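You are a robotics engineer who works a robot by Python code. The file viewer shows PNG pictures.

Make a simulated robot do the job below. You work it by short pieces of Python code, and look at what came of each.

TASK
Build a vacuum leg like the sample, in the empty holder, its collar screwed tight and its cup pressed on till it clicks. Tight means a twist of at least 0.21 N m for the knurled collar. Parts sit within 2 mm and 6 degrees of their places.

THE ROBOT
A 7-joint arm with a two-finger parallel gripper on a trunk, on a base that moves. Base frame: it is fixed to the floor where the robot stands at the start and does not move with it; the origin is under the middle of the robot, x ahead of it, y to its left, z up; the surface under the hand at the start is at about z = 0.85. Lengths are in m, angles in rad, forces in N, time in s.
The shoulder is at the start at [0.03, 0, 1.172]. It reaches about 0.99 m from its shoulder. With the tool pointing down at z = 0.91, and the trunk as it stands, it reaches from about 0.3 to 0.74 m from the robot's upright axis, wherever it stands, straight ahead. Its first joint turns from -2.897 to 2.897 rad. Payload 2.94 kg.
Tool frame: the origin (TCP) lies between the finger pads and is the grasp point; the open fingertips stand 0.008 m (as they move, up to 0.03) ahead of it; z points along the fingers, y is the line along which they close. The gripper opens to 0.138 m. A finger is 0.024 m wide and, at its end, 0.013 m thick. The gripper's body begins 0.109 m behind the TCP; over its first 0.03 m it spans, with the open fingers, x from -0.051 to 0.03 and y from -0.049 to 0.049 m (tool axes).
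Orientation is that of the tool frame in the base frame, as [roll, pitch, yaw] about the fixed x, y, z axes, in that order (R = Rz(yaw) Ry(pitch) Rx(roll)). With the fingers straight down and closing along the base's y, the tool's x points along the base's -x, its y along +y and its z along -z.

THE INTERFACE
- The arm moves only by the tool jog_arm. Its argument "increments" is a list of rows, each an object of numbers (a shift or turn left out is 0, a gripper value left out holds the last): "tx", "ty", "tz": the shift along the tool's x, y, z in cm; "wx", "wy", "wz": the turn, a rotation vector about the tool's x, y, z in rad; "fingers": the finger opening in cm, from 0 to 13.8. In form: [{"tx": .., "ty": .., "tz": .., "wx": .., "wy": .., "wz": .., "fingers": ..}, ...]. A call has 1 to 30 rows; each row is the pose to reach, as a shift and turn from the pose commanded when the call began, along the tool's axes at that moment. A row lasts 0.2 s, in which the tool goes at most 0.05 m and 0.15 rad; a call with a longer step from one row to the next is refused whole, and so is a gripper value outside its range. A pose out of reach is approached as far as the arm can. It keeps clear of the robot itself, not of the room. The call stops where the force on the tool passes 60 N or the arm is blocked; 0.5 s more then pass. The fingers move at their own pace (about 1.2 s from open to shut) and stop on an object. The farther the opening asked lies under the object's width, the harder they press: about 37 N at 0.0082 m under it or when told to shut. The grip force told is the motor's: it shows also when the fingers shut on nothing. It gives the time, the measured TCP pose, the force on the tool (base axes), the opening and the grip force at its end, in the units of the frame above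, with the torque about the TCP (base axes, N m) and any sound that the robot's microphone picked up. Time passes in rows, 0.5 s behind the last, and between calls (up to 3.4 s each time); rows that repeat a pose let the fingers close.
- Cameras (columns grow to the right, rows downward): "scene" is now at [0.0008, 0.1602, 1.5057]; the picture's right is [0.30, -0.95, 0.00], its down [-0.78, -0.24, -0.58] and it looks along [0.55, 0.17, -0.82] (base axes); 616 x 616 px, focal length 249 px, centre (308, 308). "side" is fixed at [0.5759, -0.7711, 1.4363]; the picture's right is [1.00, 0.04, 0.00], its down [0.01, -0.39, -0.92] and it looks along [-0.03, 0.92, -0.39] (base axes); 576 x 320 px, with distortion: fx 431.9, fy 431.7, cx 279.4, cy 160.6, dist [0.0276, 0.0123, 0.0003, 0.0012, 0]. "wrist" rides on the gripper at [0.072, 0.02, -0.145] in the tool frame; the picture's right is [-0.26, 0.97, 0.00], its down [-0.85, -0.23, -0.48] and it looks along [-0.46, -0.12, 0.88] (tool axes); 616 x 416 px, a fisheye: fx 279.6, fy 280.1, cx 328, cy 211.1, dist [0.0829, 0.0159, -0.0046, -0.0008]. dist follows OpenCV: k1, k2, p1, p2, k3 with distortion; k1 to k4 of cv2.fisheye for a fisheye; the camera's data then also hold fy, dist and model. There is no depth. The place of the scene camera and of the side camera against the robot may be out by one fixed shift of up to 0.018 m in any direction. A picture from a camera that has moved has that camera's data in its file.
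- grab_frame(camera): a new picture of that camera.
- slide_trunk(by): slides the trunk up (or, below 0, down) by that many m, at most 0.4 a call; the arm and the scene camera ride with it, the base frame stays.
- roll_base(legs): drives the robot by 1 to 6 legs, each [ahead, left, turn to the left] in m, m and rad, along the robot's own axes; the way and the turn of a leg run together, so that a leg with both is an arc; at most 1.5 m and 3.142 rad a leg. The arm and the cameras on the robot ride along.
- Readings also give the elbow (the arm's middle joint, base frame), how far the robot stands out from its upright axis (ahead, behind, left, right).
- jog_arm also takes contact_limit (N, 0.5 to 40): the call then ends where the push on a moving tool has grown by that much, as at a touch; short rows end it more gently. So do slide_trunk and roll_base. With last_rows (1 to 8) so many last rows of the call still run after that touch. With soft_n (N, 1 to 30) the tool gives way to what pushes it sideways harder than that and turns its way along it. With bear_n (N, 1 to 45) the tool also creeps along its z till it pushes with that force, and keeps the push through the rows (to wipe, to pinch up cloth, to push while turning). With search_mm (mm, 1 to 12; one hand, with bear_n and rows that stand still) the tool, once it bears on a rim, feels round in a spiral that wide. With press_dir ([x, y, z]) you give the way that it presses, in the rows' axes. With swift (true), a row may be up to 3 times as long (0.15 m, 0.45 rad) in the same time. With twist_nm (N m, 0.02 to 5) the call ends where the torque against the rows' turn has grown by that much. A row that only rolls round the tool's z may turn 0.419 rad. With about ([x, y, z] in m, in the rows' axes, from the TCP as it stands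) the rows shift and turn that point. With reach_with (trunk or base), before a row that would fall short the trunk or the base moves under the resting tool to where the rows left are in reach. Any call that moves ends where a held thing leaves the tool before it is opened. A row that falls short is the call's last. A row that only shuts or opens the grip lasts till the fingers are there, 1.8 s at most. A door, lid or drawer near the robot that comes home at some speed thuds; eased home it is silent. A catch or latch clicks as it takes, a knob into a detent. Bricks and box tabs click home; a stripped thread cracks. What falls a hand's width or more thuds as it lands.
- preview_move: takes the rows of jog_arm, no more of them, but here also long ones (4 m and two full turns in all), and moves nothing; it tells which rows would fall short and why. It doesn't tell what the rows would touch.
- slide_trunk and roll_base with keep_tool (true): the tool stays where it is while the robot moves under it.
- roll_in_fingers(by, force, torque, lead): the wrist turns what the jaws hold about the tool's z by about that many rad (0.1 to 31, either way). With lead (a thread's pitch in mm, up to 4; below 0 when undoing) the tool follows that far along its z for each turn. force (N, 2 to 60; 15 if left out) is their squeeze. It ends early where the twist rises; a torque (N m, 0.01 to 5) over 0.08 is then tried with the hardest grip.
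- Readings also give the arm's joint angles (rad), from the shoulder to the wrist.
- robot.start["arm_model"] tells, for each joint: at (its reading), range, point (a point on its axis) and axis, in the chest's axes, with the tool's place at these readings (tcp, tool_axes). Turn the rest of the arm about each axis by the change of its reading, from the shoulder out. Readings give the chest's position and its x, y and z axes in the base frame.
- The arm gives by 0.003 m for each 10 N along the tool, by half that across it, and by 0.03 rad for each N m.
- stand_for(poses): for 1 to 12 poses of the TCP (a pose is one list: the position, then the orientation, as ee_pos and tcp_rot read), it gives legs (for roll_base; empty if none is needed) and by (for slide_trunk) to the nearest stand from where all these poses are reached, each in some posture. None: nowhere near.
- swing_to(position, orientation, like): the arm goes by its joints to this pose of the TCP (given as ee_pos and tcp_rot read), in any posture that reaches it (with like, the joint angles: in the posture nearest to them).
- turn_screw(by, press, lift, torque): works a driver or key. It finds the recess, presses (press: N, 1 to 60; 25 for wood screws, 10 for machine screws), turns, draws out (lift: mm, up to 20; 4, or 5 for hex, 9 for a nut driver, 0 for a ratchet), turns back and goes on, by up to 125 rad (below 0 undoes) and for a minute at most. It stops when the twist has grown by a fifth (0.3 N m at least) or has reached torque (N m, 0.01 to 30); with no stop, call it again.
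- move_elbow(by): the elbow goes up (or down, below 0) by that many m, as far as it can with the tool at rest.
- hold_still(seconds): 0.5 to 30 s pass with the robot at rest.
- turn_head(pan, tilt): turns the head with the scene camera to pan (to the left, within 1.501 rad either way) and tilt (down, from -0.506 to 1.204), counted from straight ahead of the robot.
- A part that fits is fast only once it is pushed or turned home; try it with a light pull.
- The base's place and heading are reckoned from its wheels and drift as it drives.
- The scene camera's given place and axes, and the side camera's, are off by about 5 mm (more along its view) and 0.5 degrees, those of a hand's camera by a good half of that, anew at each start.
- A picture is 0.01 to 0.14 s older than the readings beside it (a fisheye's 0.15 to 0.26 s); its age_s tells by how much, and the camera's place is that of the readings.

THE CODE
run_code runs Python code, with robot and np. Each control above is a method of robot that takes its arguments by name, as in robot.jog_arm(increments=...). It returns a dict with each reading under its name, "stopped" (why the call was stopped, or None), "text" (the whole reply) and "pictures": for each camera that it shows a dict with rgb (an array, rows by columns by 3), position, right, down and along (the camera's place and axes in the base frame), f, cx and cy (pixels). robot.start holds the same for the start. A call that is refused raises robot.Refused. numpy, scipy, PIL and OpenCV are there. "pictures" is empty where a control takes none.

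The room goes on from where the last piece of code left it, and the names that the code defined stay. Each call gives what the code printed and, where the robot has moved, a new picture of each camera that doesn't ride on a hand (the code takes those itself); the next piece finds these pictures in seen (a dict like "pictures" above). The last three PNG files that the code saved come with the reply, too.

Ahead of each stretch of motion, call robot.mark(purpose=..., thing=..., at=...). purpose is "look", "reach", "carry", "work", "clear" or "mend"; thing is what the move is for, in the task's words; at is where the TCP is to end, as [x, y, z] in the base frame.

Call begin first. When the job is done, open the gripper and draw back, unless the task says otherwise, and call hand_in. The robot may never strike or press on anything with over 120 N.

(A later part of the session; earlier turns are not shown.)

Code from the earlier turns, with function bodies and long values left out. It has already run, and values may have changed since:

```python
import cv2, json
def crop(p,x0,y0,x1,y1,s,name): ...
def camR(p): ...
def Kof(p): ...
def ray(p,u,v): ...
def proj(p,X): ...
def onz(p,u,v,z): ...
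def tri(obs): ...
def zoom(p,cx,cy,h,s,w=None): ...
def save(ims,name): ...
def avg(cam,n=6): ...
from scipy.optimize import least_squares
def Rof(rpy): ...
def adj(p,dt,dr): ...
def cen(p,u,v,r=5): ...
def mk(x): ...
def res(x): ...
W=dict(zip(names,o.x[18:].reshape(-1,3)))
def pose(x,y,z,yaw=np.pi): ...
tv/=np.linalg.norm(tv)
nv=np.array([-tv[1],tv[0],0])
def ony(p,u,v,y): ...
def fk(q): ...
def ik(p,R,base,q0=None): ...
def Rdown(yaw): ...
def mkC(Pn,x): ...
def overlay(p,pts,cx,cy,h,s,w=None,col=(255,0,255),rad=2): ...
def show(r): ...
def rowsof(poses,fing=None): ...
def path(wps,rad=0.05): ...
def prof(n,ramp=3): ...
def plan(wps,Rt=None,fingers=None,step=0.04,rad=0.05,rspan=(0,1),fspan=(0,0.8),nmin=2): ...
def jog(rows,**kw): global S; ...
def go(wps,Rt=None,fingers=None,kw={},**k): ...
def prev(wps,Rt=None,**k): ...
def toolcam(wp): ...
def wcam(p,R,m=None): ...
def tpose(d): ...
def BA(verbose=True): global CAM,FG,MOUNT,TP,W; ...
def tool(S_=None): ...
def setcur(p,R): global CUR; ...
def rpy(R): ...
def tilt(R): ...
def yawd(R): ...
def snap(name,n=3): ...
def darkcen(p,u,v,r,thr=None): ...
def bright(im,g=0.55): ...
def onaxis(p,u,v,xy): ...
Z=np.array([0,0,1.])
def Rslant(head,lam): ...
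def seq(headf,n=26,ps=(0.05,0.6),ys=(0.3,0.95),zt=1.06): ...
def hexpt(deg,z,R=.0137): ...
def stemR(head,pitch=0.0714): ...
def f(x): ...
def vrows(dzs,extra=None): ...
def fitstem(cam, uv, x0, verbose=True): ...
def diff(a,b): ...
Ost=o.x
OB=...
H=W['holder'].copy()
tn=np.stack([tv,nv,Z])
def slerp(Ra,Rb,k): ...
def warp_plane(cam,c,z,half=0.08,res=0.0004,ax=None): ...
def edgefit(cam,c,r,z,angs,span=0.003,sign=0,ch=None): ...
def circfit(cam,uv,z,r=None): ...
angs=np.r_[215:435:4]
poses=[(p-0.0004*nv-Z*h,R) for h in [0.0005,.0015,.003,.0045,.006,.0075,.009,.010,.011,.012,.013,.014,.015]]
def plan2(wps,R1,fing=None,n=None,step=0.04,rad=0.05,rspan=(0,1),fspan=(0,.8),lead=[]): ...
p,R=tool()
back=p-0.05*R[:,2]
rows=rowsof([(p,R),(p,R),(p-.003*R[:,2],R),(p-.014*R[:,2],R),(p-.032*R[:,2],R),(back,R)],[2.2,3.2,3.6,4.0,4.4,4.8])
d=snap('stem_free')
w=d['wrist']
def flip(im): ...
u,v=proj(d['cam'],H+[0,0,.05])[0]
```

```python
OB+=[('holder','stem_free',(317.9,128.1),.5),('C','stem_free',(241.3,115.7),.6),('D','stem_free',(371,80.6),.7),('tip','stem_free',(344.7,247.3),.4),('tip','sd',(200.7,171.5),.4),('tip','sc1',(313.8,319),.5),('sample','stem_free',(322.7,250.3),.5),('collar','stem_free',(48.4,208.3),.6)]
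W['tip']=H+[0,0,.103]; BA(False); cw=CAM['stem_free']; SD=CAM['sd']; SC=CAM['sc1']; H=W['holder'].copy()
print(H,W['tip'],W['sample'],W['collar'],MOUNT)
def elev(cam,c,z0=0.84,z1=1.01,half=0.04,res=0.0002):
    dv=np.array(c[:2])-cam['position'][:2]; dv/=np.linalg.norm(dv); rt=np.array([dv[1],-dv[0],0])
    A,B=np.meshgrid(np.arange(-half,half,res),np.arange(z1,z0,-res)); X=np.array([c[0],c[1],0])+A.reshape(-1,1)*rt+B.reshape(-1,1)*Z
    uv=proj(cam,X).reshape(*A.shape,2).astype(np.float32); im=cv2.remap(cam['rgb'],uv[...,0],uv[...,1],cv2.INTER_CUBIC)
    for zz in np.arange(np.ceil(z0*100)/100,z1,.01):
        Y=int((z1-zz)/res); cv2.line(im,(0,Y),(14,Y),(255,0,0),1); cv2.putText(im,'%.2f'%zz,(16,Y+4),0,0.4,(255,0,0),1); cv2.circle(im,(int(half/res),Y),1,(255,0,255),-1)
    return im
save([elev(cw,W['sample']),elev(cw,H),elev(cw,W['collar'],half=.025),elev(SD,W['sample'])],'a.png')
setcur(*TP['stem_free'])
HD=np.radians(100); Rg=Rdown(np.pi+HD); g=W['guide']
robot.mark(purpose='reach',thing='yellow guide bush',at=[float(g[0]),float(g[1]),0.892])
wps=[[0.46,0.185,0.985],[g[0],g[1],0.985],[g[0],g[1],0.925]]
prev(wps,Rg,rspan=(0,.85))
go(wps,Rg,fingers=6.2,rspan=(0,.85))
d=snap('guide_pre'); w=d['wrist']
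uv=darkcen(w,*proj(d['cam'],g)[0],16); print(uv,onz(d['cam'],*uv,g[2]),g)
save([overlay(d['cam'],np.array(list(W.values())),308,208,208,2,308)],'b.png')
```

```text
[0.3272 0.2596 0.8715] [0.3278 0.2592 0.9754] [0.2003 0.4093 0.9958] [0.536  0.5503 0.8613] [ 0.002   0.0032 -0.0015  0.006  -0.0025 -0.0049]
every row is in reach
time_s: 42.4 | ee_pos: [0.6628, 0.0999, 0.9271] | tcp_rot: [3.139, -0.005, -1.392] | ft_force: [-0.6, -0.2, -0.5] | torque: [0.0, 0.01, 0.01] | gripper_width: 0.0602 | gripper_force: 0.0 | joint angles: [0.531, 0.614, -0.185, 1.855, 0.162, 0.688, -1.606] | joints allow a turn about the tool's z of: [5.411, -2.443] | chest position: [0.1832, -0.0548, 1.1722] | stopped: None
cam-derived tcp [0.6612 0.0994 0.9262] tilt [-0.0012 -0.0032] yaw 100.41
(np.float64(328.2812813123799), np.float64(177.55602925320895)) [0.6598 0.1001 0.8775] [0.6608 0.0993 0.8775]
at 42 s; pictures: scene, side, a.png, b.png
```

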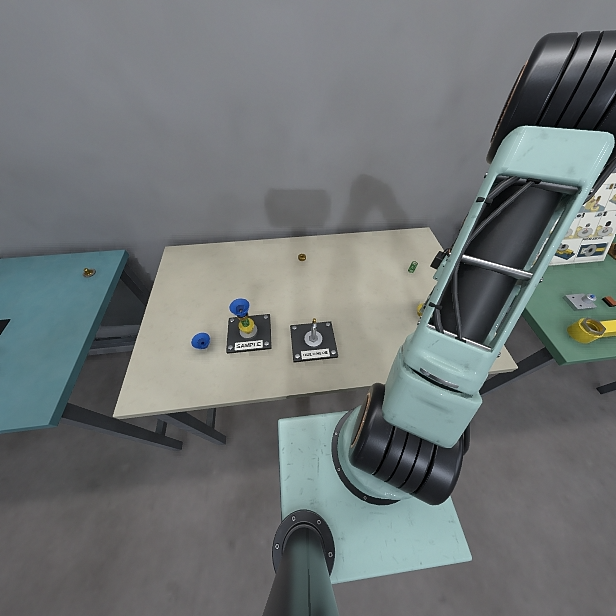

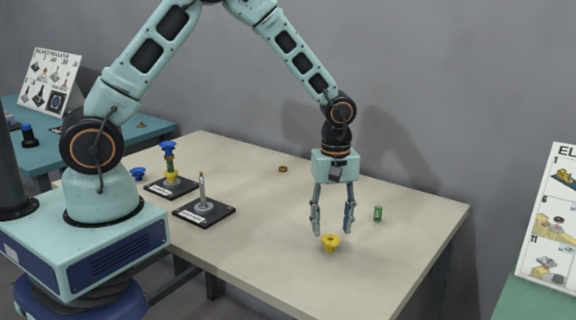

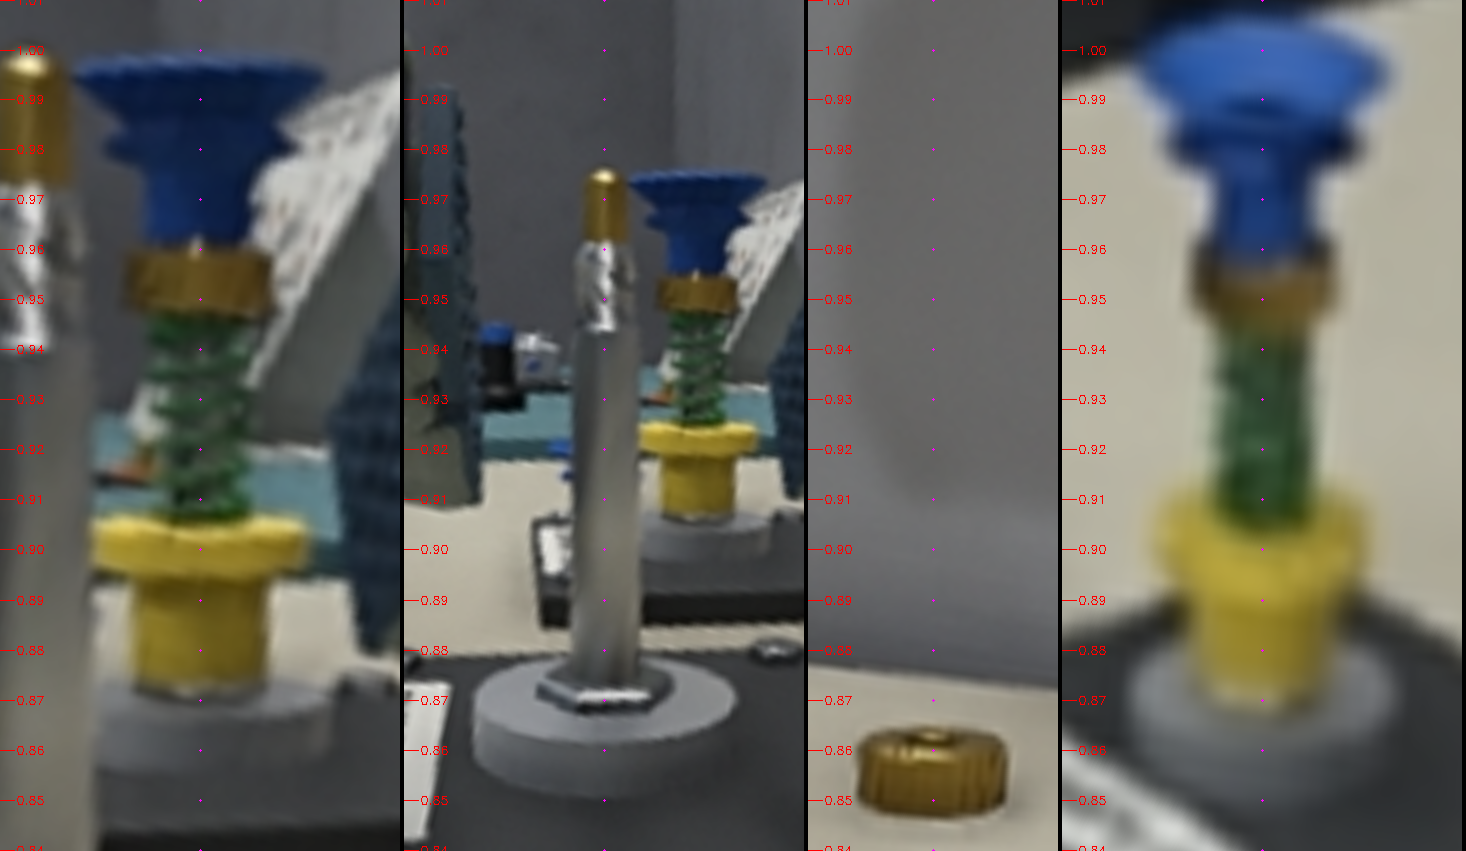

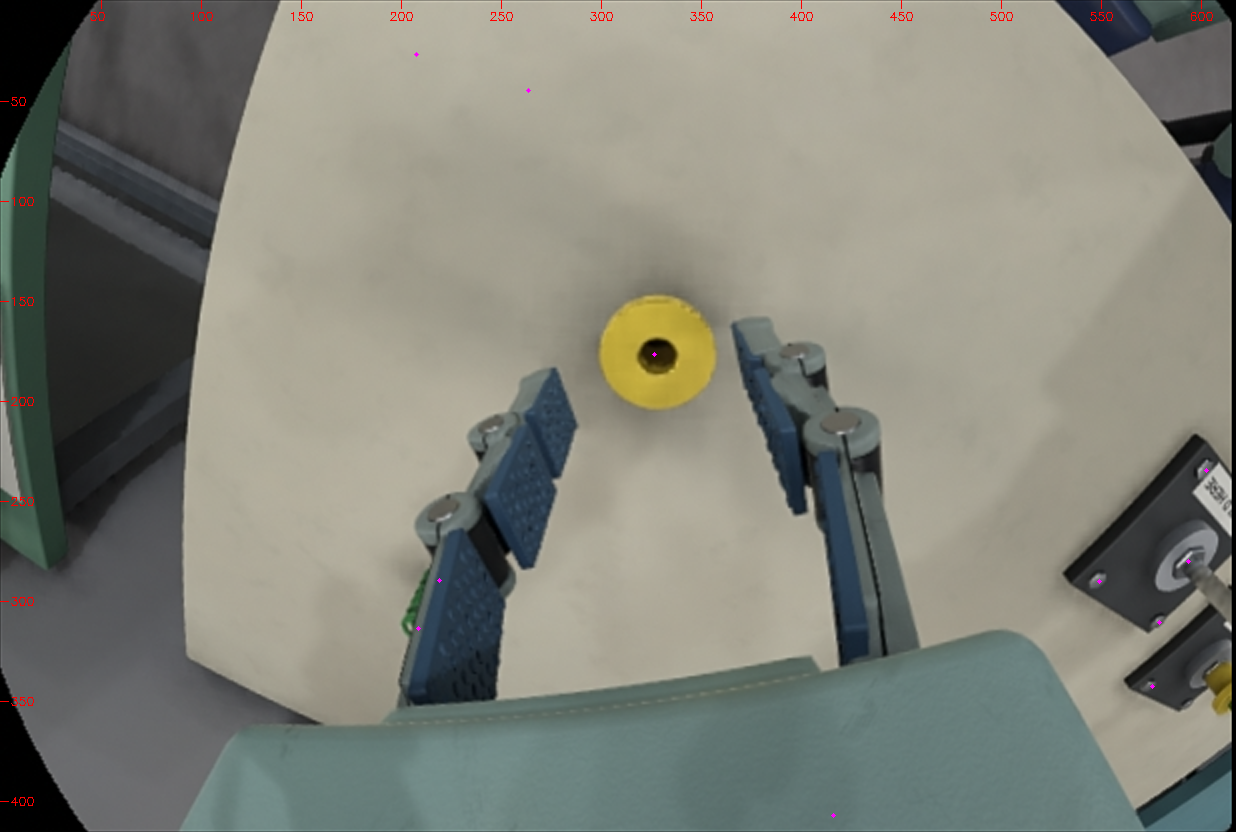

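```python
gp=np.array([0.660,0.0997,0.893])
rows=plan([gp+[0,0,.018],gp],Rg,fingers=5.6,step=0.013,rad=0.008)
for f_ in (4.9,4.1,4.1): rows.append(dict(rows[-1],fingers=f_))
jog(rows)
d=snap('guide_grip'); w=d['wrist']
save([zoom(w,325,195,55,8,65),zoom(d['side'],331,238,24,14,24)],'a.png')
def tcirc(d,c,r,z,angs,span=.003,sign=0,ch=None,rfix=None):
    uv=edgefit(d['tc'],c,r,z,angs,span,sign,ch); return circfit(d['tc'],uv,z,rfix)
zt=tool()[0][2]-0.8785
print(zt,'hole',tcirc(d,[0,0],.0074,zt,np.r_[0:360:10],.003,1),'flange',tcirc(d,[0,0],.022,zt,np.r_[130:250:5],.003,-1,ch=[.5,.5,-1]))
```

```text
time_s: 44.8 | ee_pos: [0.6583, 0.0999, 0.8937] | tcp_rot: [-3.136, 0.002, -1.399] | ft_force: [0.5, 0.6, -0.2] | mean force: [0.56, 0.37, 0.1] | torque: [-0.03, 0.01, -0.02] | gripper_width: 0.0432 | gripper_force: 7.0 | joint angles: [0.546, 0.674, -0.162, 1.871, 0.18, 0.606, -1.613] | joints allow a turn about the tool's z of: [5.411, -2.443] | chest position: [0.1833, -0.0548, 1.1722] | stopped: None
cam-derived tcp [0.658  0.1011 0.8942] tilt [0.0035 0.0027] yaw 99.82
0.015462783745046171 hole (array([ 0.0003, -0.0001,  0.0074]), np.float64(0.00014687567901439276)) flange (array([-0.0003, -0.0001,  0.0215]), np.float64(0.00020015002538835772))
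at 45 s; pictures: scene, side, a.png
```

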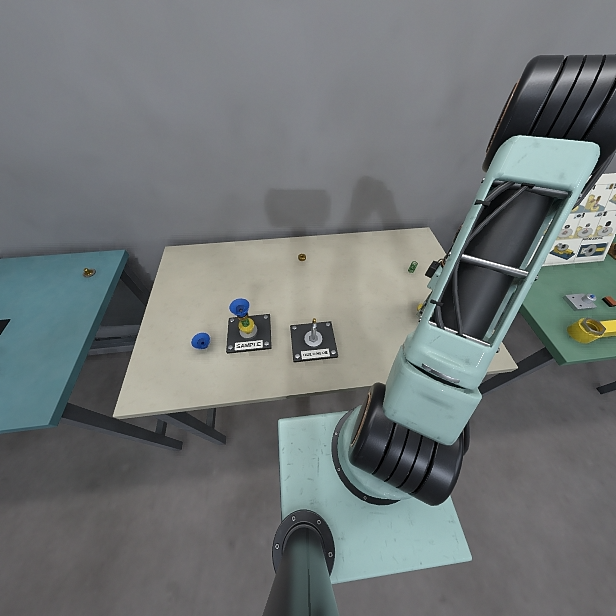

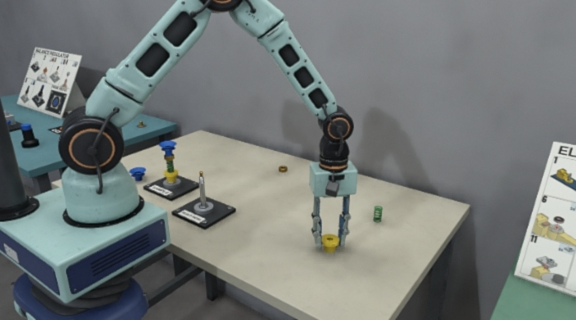

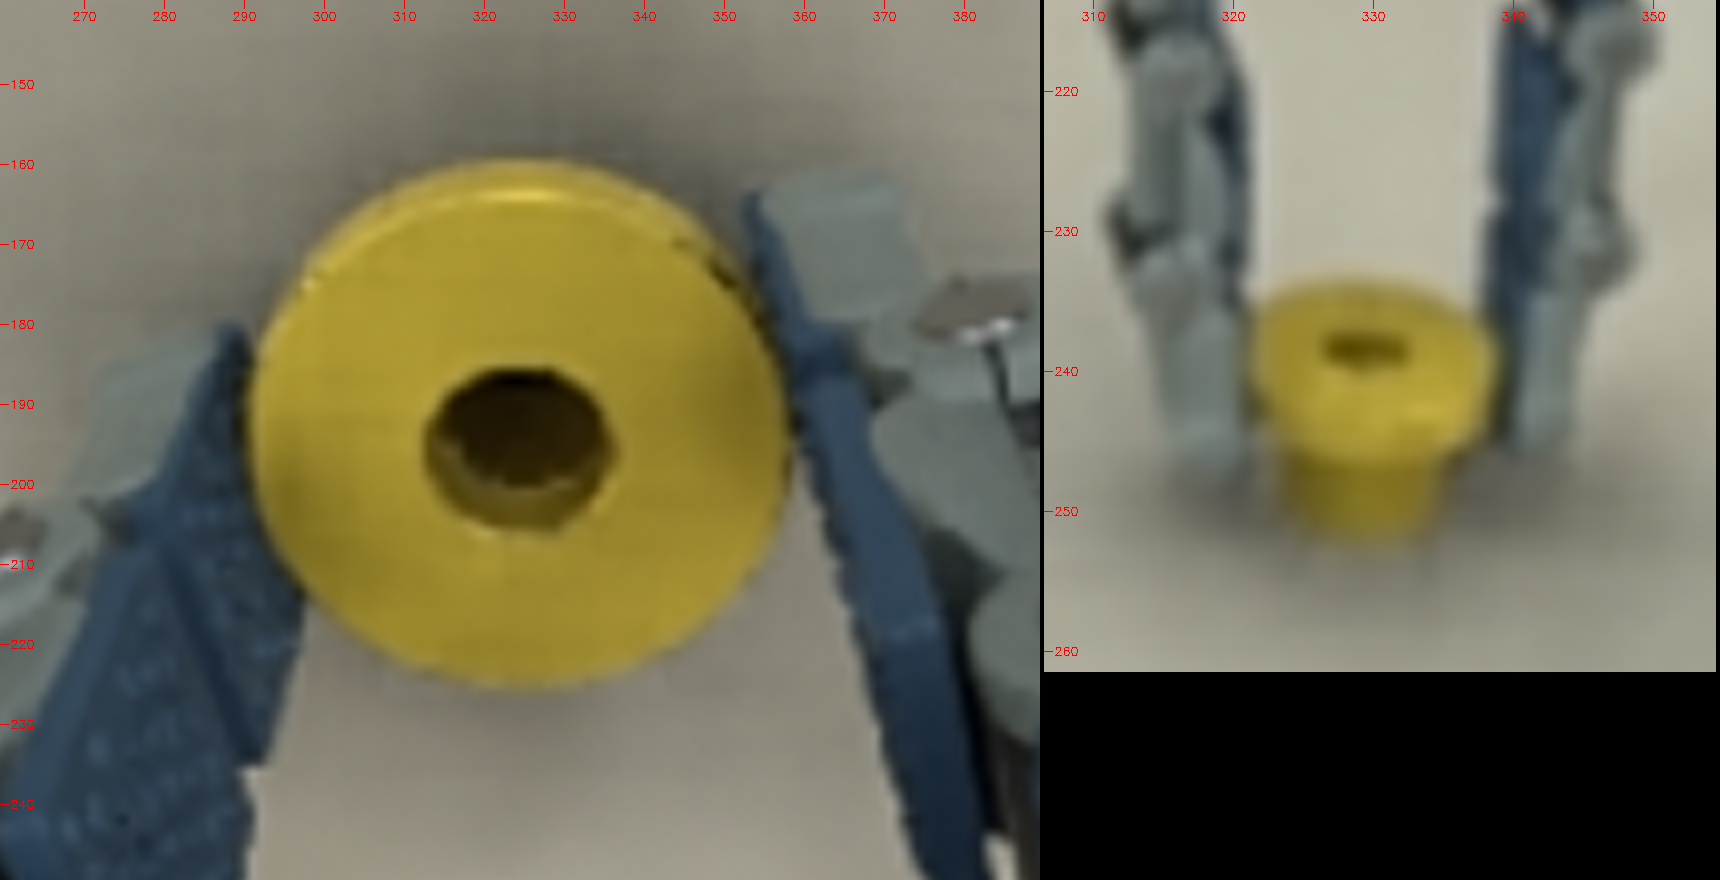

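```python
TIP=np.array([0.3275,0.2594,0.9754])
robot.mark(purpose='carry',thing='yellow guide bush onto the stem',at=[0.3275,0.2594,0.918])
p,R=tool()
go([[p[0],p[1],0.97],[TIP[0]+.02,TIP[1]-.01,1.06],[TIP[0],TIP[1],1.05],[TIP[0],TIP[1],1.029]],Rg,step=0.033,rad=0.05)
d=snap('guide_hov'); w=d['wrist']
def views(d,h=0.1,name='a.png'):
    c=np.array([H[0],H[1],H[2]+h]); a=proj(SD,c)[0]; b=proj(SC,c)[0]
    save([zoom(d['wrist'],325,170,75,6,60),zoom(d['side'],a[0],a[1],32,14,18),zoom(d['scene'],b[0],b[1],32,14,16)],name)
views(d)
print('hole',tcirc(d,[0,0],.0074,zt,np.r_[0:360:10],.003,1),'flange',tcirc(d,[0,0],.022,zt,np.r_[130:250:5],.003,-1,ch=[.5,.5,-1]))
def boss(d,angs=None):
    hd_=yawd(tool()[1]); angs=np.r_[hd_+80:hd_+280:4] if angs is None else angs
    uv=edgefit(d['cam'],H,.026,H[2],angs,.006,-1); x,e=circfit(d['cam'],uv,H[2]); print('boss at',x,e.round(5),'diff',x[:2]-H[:2]); return x
boss(d)
```

```text
time_s: 48.5 | ee_pos: [0.3289, 0.2598, 1.0297] | tcp_rot: [3.139, -0.001, -1.397] | ft_force: [-0.2, 0.8, -1.4] | torque: [-0.01, -0.03, -0.02] | gripper_width: 0.0432 | gripper_force: 7.2 | joint angles: [-0.099, 0.047, 0.103, 2.332, -0.005, 0.764, -0.585] | joints allow a turn about the tool's z of: [3.491, -2.443] | chest position: [0.1832, -0.0548, 1.1721] | stopped: None
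cam-derived tcp [0.3283 0.2597 1.0295] tilt [-0.0022  0.0022] yaw 99.96
hole (array([ 0.0003, -0.0001,  0.0073]), np.float64(0.00012288922035256881)) flange (array([-0.0001,  0.    ,  0.0215]), np.float64(0.00016212719893803074))
boss at [0.3276 0.2586 0.0258] 0.00014 diff [ 0.0004 -0.001 ]
at 49 s; pictures: scene, side, a.png
```

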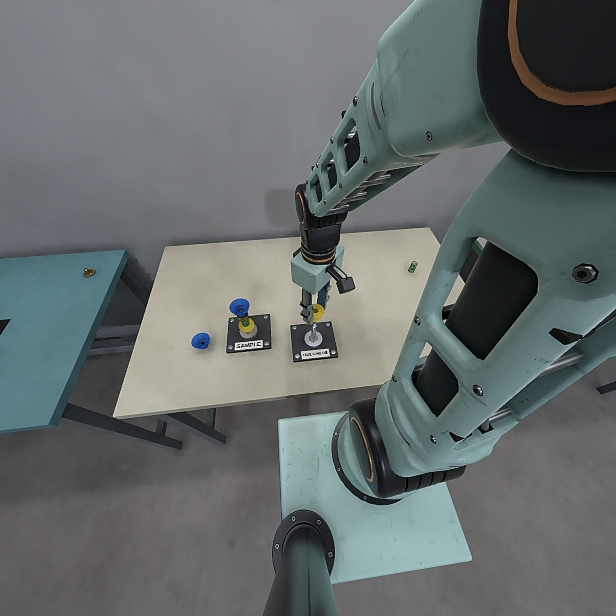

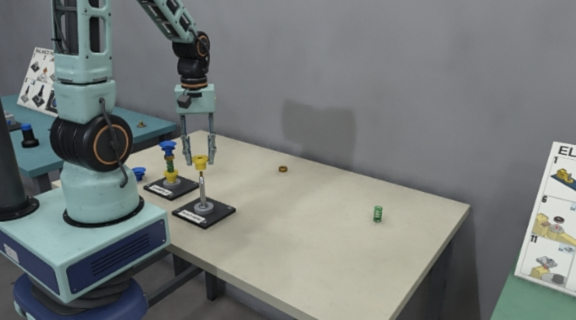

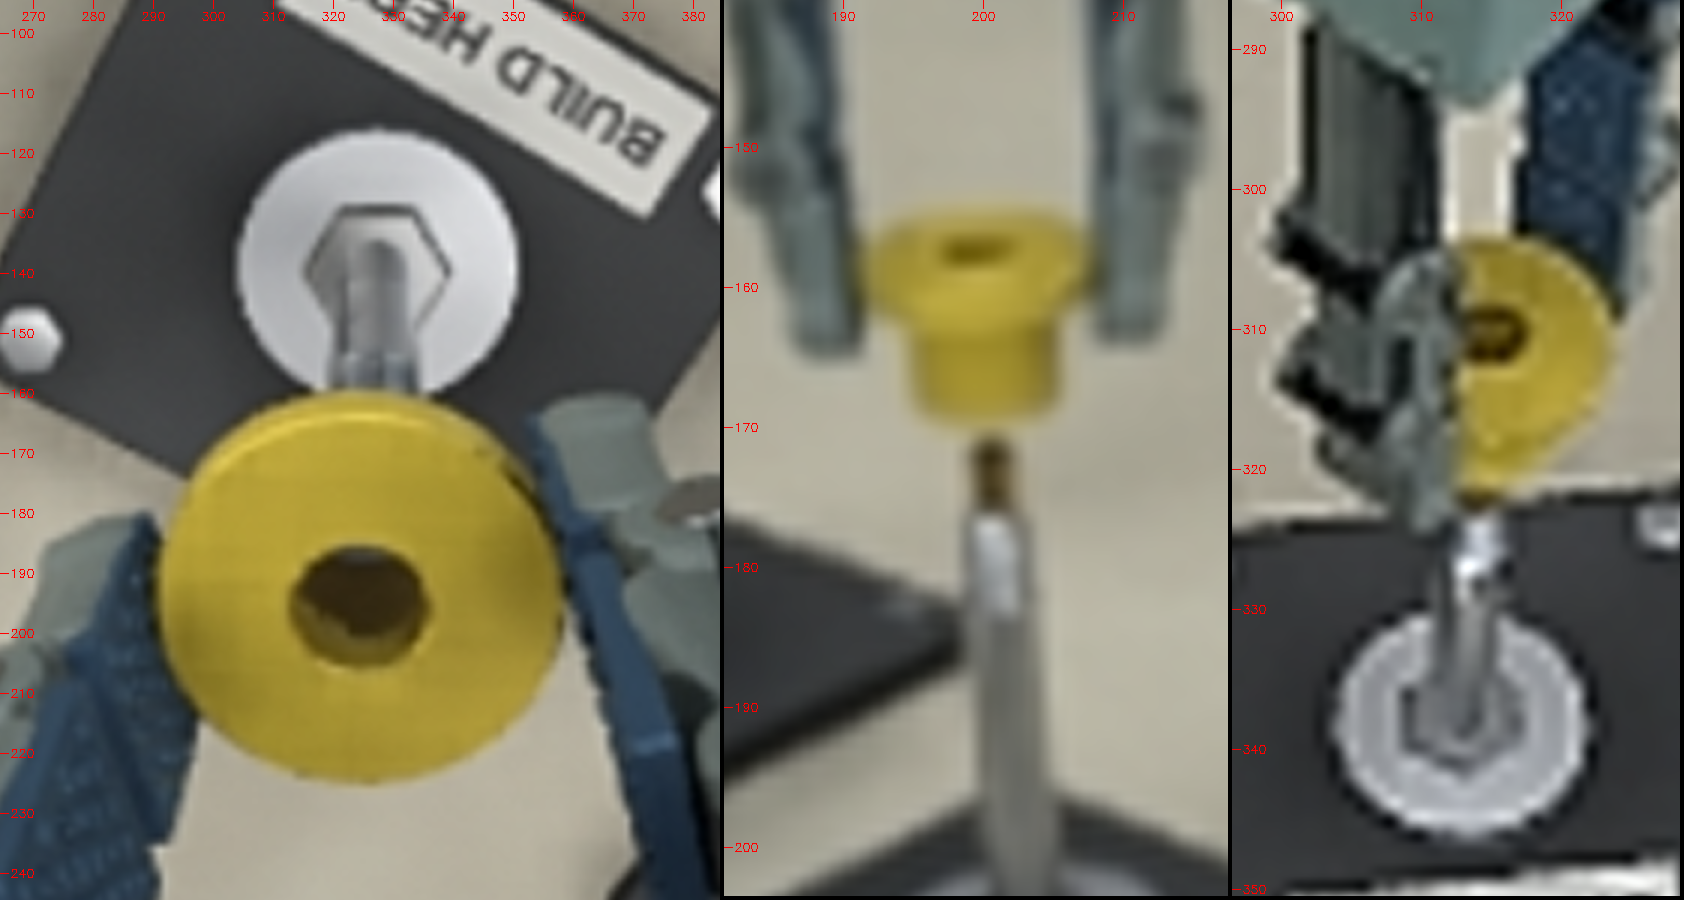

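```python
p,R=tool(); q=onz(d['tc'],326.7,160.8,p[2]-0.944); print('shoulder in tool',q,'boss in tool',R.T@(np.array([.3276,.2586,H[2]])-p))
def down(off,zs,fing=None,R1=None):
    p,R=tool(); poses=[]
    for i,z_ in enumerate(zs):
        k=min(1,(i+1)/2); poses.append((np.array([p[0]+k*off[0],p[1]+k*off[1],z_]),R if R1 is None else slerp(R,R1,k)))
    return rowsof(poses,fing)
off=np.array([-0.0006,-0.0008])
jog(down(off,[1.026,1.022,1.019,1.016,1.012,1.008,1.006,1.004,1.002,0.999,0.996,0.993,0.9905]),contact_limit=2.5)
d=snap('guide_mid'); views(d); boss(d)
print('hole',tcirc(d,[0,0],.0074,zt,np.r_[0:360:10],.002,1),'flange',tcirc(d,[0,0],.022,zt,np.r_[130:250:5],.003,-1,ch=[.5,.5,-1]))
save([bright(zoom(d['wrist'],324,195,20,20))],'b.png')
```

```text
shoulder in tool [0.0004 0.0007 0.0856] boss in tool [0.0011 0.0008 0.1581]
time_s: 51.6 | ee_pos: [0.3289, 0.2587, 0.9904] | tcp_rot: [3.139, 0.001, -1.397] | ft_force: [-0.2, 0.8, -0.8] | torque: [0.0, -0.02, 0.0] | gripper_width: 0.0432 | gripper_force: 6.9 | joint angles: [-0.101, 0.134, 0.101, 2.379, -0.019, 0.628, -0.574] | joints allow a turn about the tool's z of: [3.665, -2.443] | chest position: [0.1832, -0.0548, 1.1721] | stopped: None
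cam-derived tcp [0.3278 0.257  0.99  ] tilt [-0.003   0.0023] yaw 99.88
boss at [0.3277 0.2602 0.0262] 0.00014 diff [0.0005 0.0006]
hole (array([ 0.0003, -0.0001,  0.0074]), np.float64(0.0001297226729156031)) flange (array([0.    , 0.0002, 0.0218]), np.float64(0.00010644298134883552))
at 52 s; pictures: scene, side, a.png, b.png
```

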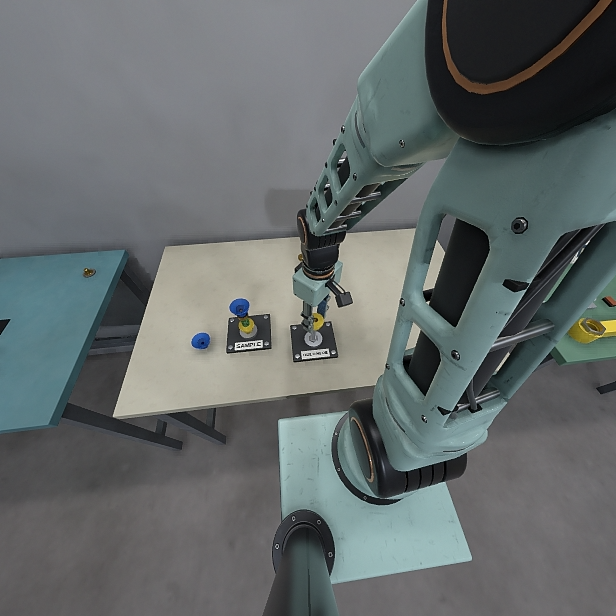

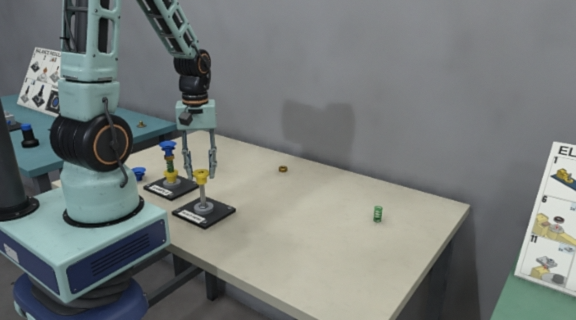

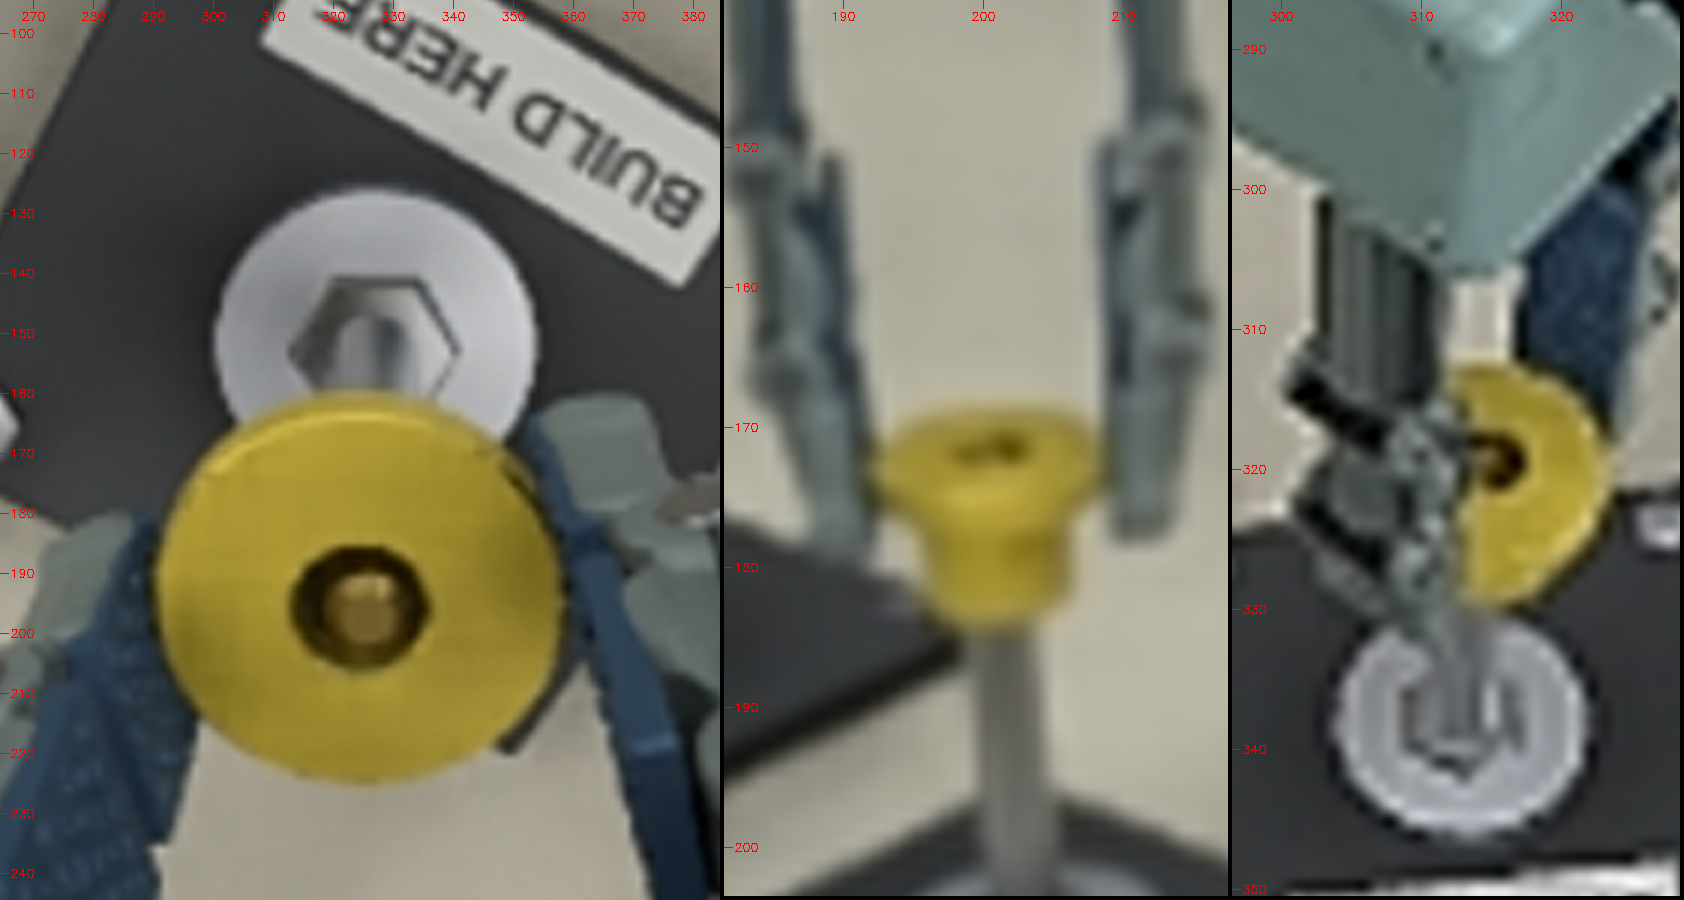

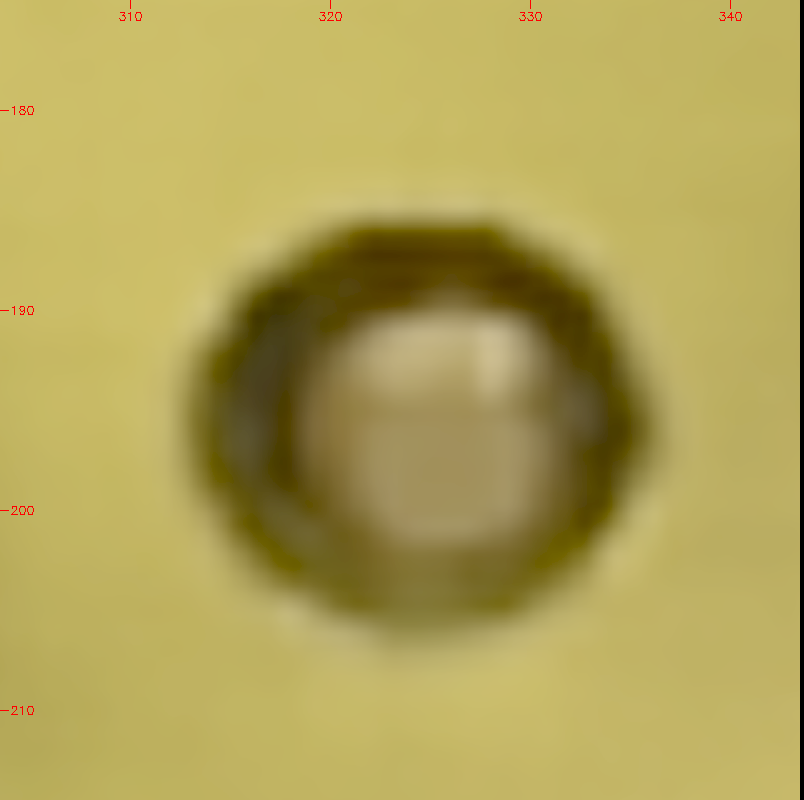

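```python
p,R=tool(); off=(R@[-0.0014,0.0001,0])[:2]; z0=p[2]
zs=[z0-.0002,z0-.0006,0.9885,0.987,0.985,0.982]+list(np.arange(0.977,0.923,-0.005))+[0.9235,0.921,0.9195,0.918,0.917,0.916,0.915,0.914]
jog(down(off,zs),contact_limit=3.0)
d=snap('guide_down'); views(d,.05)
```

```text
time_s: 56.6 | ee_pos: [0.3293, 0.2599, 0.9203] | tcp_rot: [3.139, 0.003, -1.401] | ft_force: [-1.1, 0.1, -1.8] | torque: [-0.01, -0.01, 0.02] | gripper_width: 0.0432 | gripper_force: 7.1 | joint angles: [-0.124, 0.337, 0.082, 2.407, -0.066, 0.4, -0.527] | joints allow a turn about the tool's z of: [4.712, -3.491] | chest position: [0.1833, -0.0547, 1.1721] | stopped in row 22: the force on the tool changed by as much as was asked; the commanded pose now lies on the row's line, as far along as the tool got | stopped: stopped in row 22: the force on the tool changed by as much as was asked; the commanded pose now lies on the row's line, as far along as the tool got
cam-derived tcp [0.3294 0.2606 0.9196] tilt [-0.0033  0.0018] yaw 99.86
at 57 s; pictures: scene, side, a.png
```

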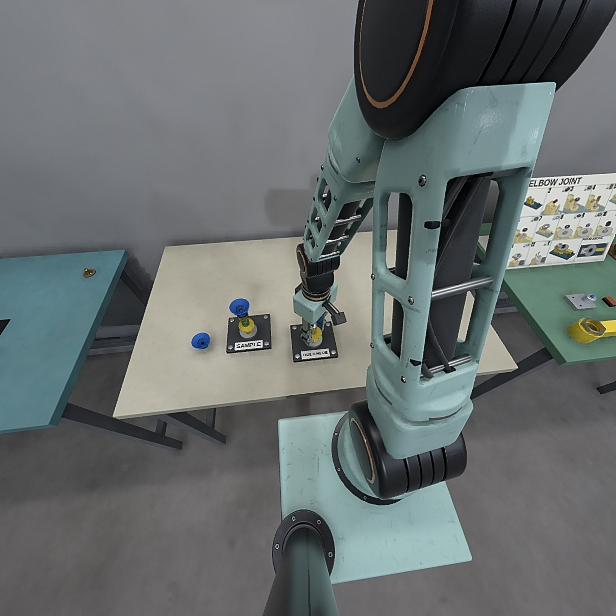

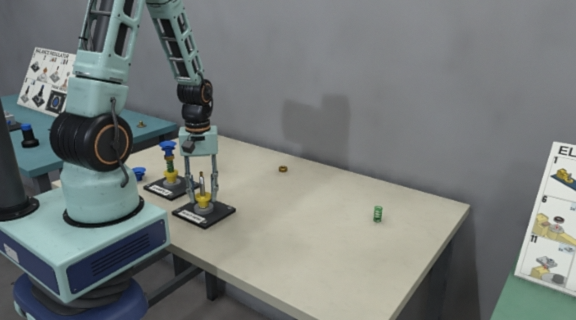

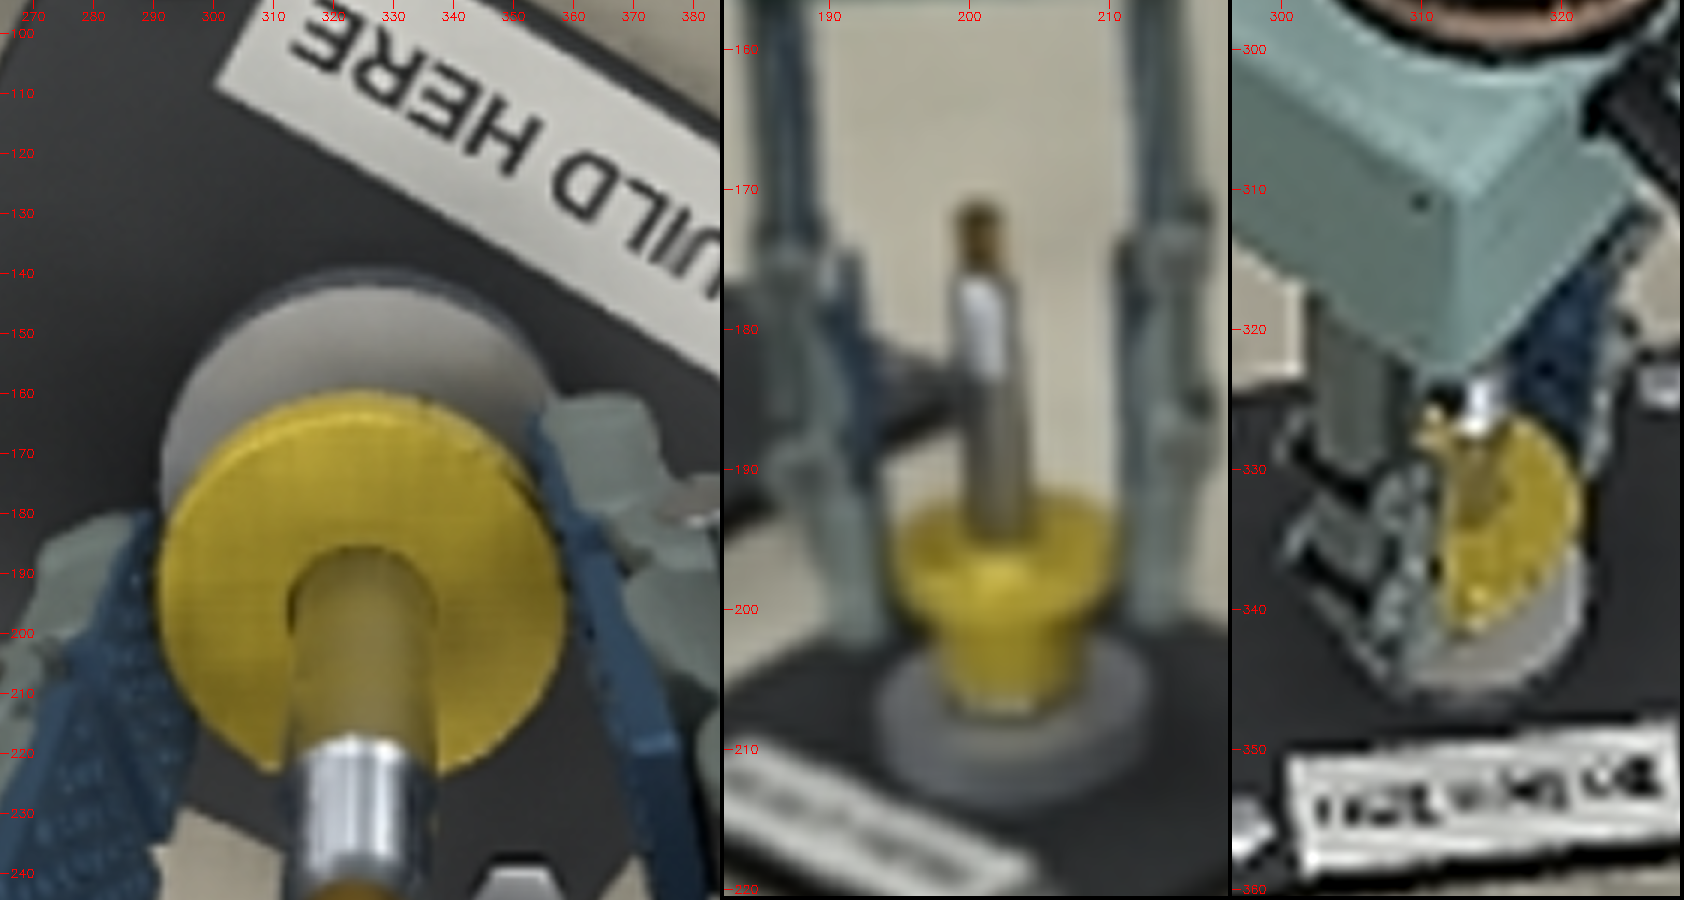

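```python
p,R=tool(); sp=W['springtop']
robot.mark(purpose='clear',thing='yellow guide bush',at=[float(p[0]),float(p[1]),1.02])
jog(down([0,0],[p[2],p[2],p[2]+.004,p[2]+.02,p[2]+.05,p[2]+.08,1.02],[5.1,5.7,5.7,5.7,5.7,5.7,5.7]))
robot.mark(purpose='reach',thing='green spring',at=[float(sp[0]),float(sp[1]),0.897])
go([[p[0]+.04,p[1],1.03],[sp[0],sp[1],1.0],[sp[0],sp[1],0.934]],Rg,fingers=4.0,step=0.045,fspan=(.25,.8))
d=snap('spring_pre'); w=d['wrist']
save([overlay(d['cam'],np.array([W['springtop'],W['springbot']]),325,185,40,12,50),zoom(d['side'],378,205,26,16,20)],'a.png')
```

```text
time_s: 58.7 | ee_pos: [0.3262, 0.2604, 1.0211] | tcp_rot: [3.139, 0.002, -1.398] | ft_force: [0.1, 0.1, -0.5] | torque: [-0.01, 0.02, -0.01] | gripper_width: 0.0568 | gripper_force: 0.1 | joint angles: [-0.094, 0.065, 0.113, 2.344, -0.009, 0.733, -0.578] | joints allow a turn about the tool's z of: [3.491, -2.443] | chest position: [0.1833, -0.0547, 1.1721] | stopped: None
time_s: 62.2 | ee_pos: [0.7958, 0.2368, 0.9319] | tcp_rot: [3.139, -0.005, -1.397] | ft_force: [0.8, 0.6, -0.2] | torque: [0.0, -0.02, 0.0] | gripper_width: 0.0395 | gripper_force: 0.0 | joint angles: [0.503, 1.026, -0.058, 1.009, 0.052, 1.11, -1.347] | joints allow a turn about the tool's z of: [4.712, -1.92] | chest position: [0.1831, -0.0548, 1.1722] | stopped: None
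cam-derived tcp [0.7959 0.2368 0.9335] tilt [-0.0038 -0.0012] yaw 99.83
at 62 s; pictures: scene, side, a.png
```

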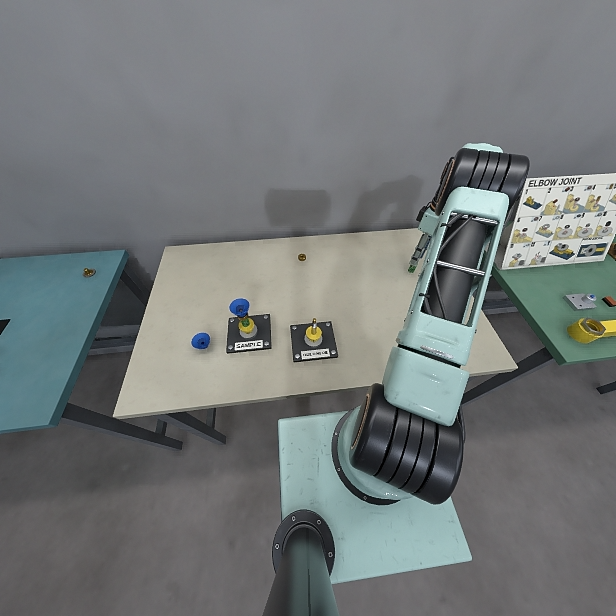

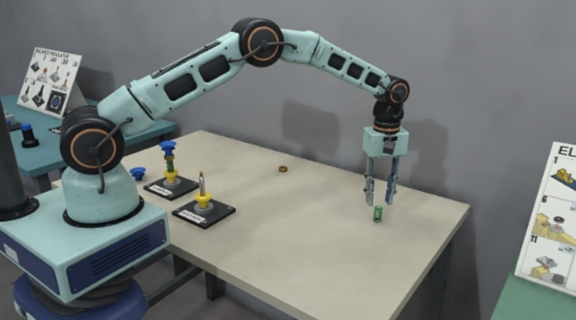

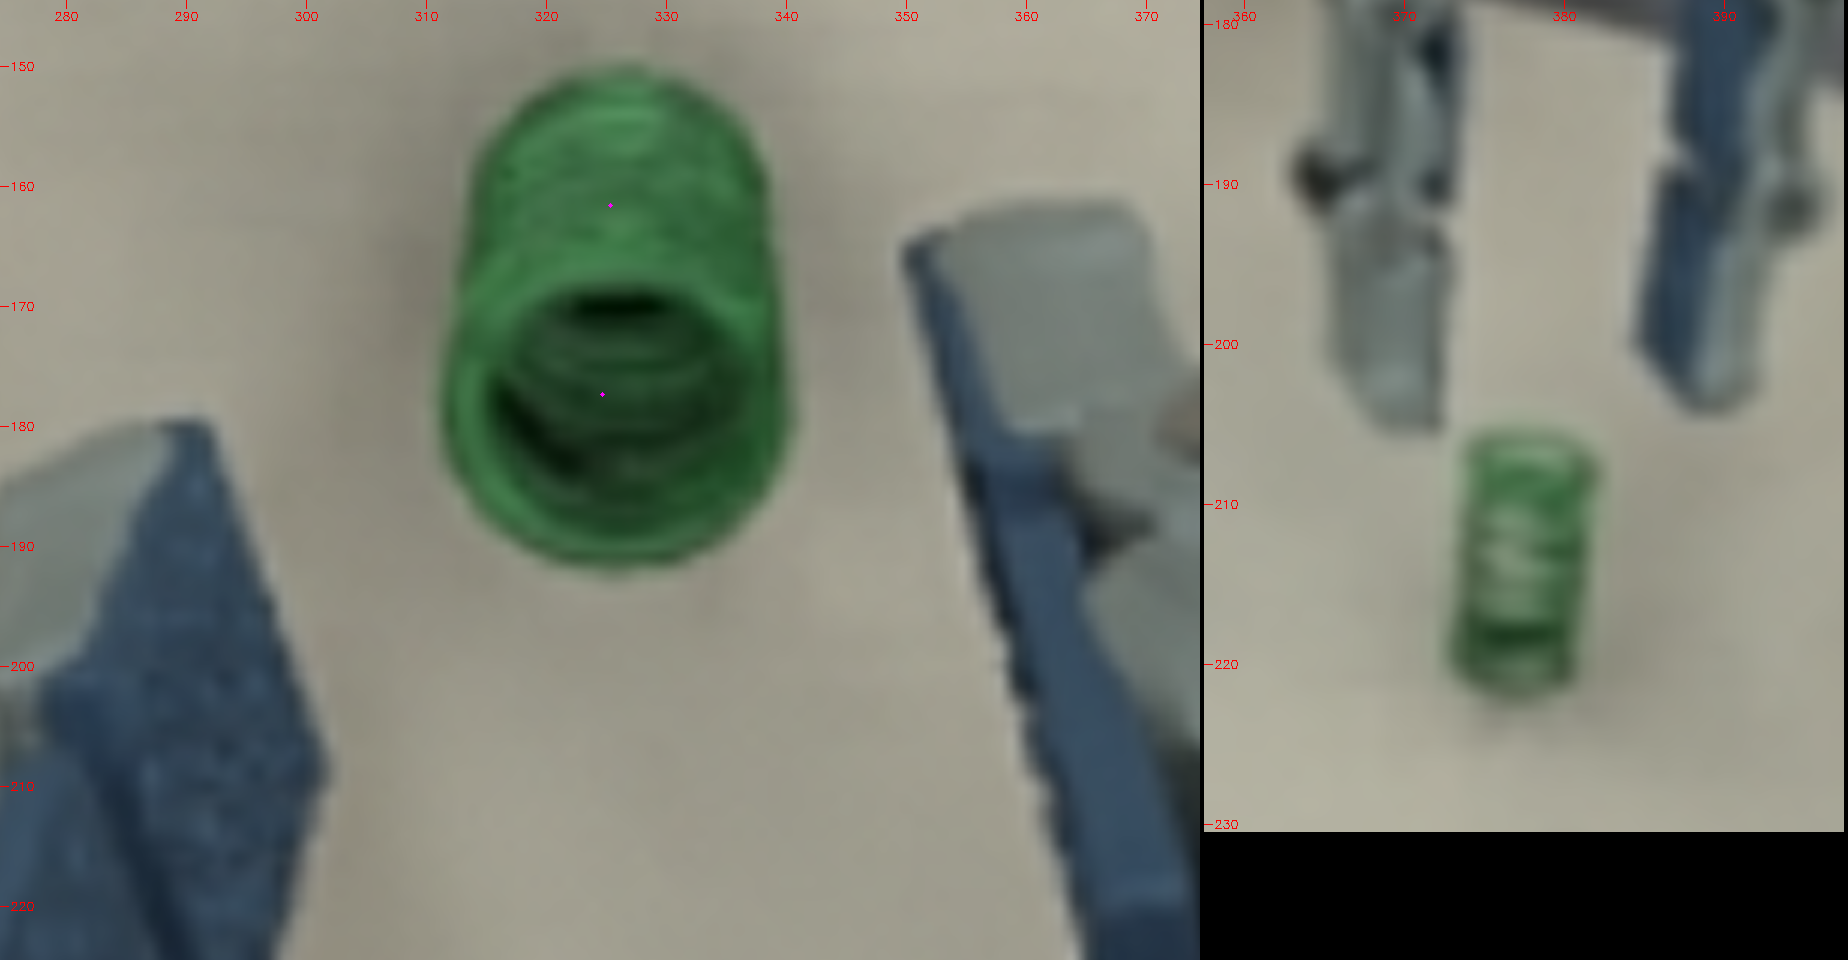

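```python
p,R=tool(); q=onz(d['cam'],326,178.7,0.889); print(q,np.linalg.norm(onz(d['cam'],311.2,178.7,0.889)-onz(d['cam'],340.8,178.7,0.889)),np.linalg.norm(onz(d['cam'],315,178.7,0.889)-onz(d['cam'],337,178.7,0.889)), onz(d['cam'],326.5,162,0.851))
gp=np.array([q[0],q[1],0.894])
rows=plan([gp+[0,0,.024],gp],Rg,fingers=3.3,step=0.013,rad=0.008)
for f_ in (2.7,1.9,1.9): rows.append(dict(rows[-1],fingers=f_))
jog(rows)
d=snap('spring_grip'); w=d['wrist']
save([zoom(w,325,195,40,12,50),zoom(d['side'],378,205,26,16,20)],'a.png')
```

```text
[0.7952 0.236  0.889 ] 0.02165810297749983 0.016092466313747212 [0.7951 0.2358 0.851 ]
time_s: 64.8 | ee_pos: [0.7971, 0.2357, 0.894] | tcp_rot: [-3.138, 0.001, -1.386] | ft_force: [0.3, 0.8, 0.3] | mean force: [-0.01, 0.19, 0.07] | torque: [0.03, 0.0, -0.02] | gripper_width: 0.0218 | gripper_force: 8.1 | joint angles: [0.51, 1.079, -0.051, 1.019, 0.052, 1.04, -1.36] | joints allow a turn about the tool's z of: [4.712, -1.92] | chest position: [0.1832, -0.0548, 1.1721] | stopped: None
cam-derived tcp [0.7963 0.235  0.8951] tilt [0.0021 0.0042] yaw 100.45
at 65 s; pictures: scene, side, a.png
```

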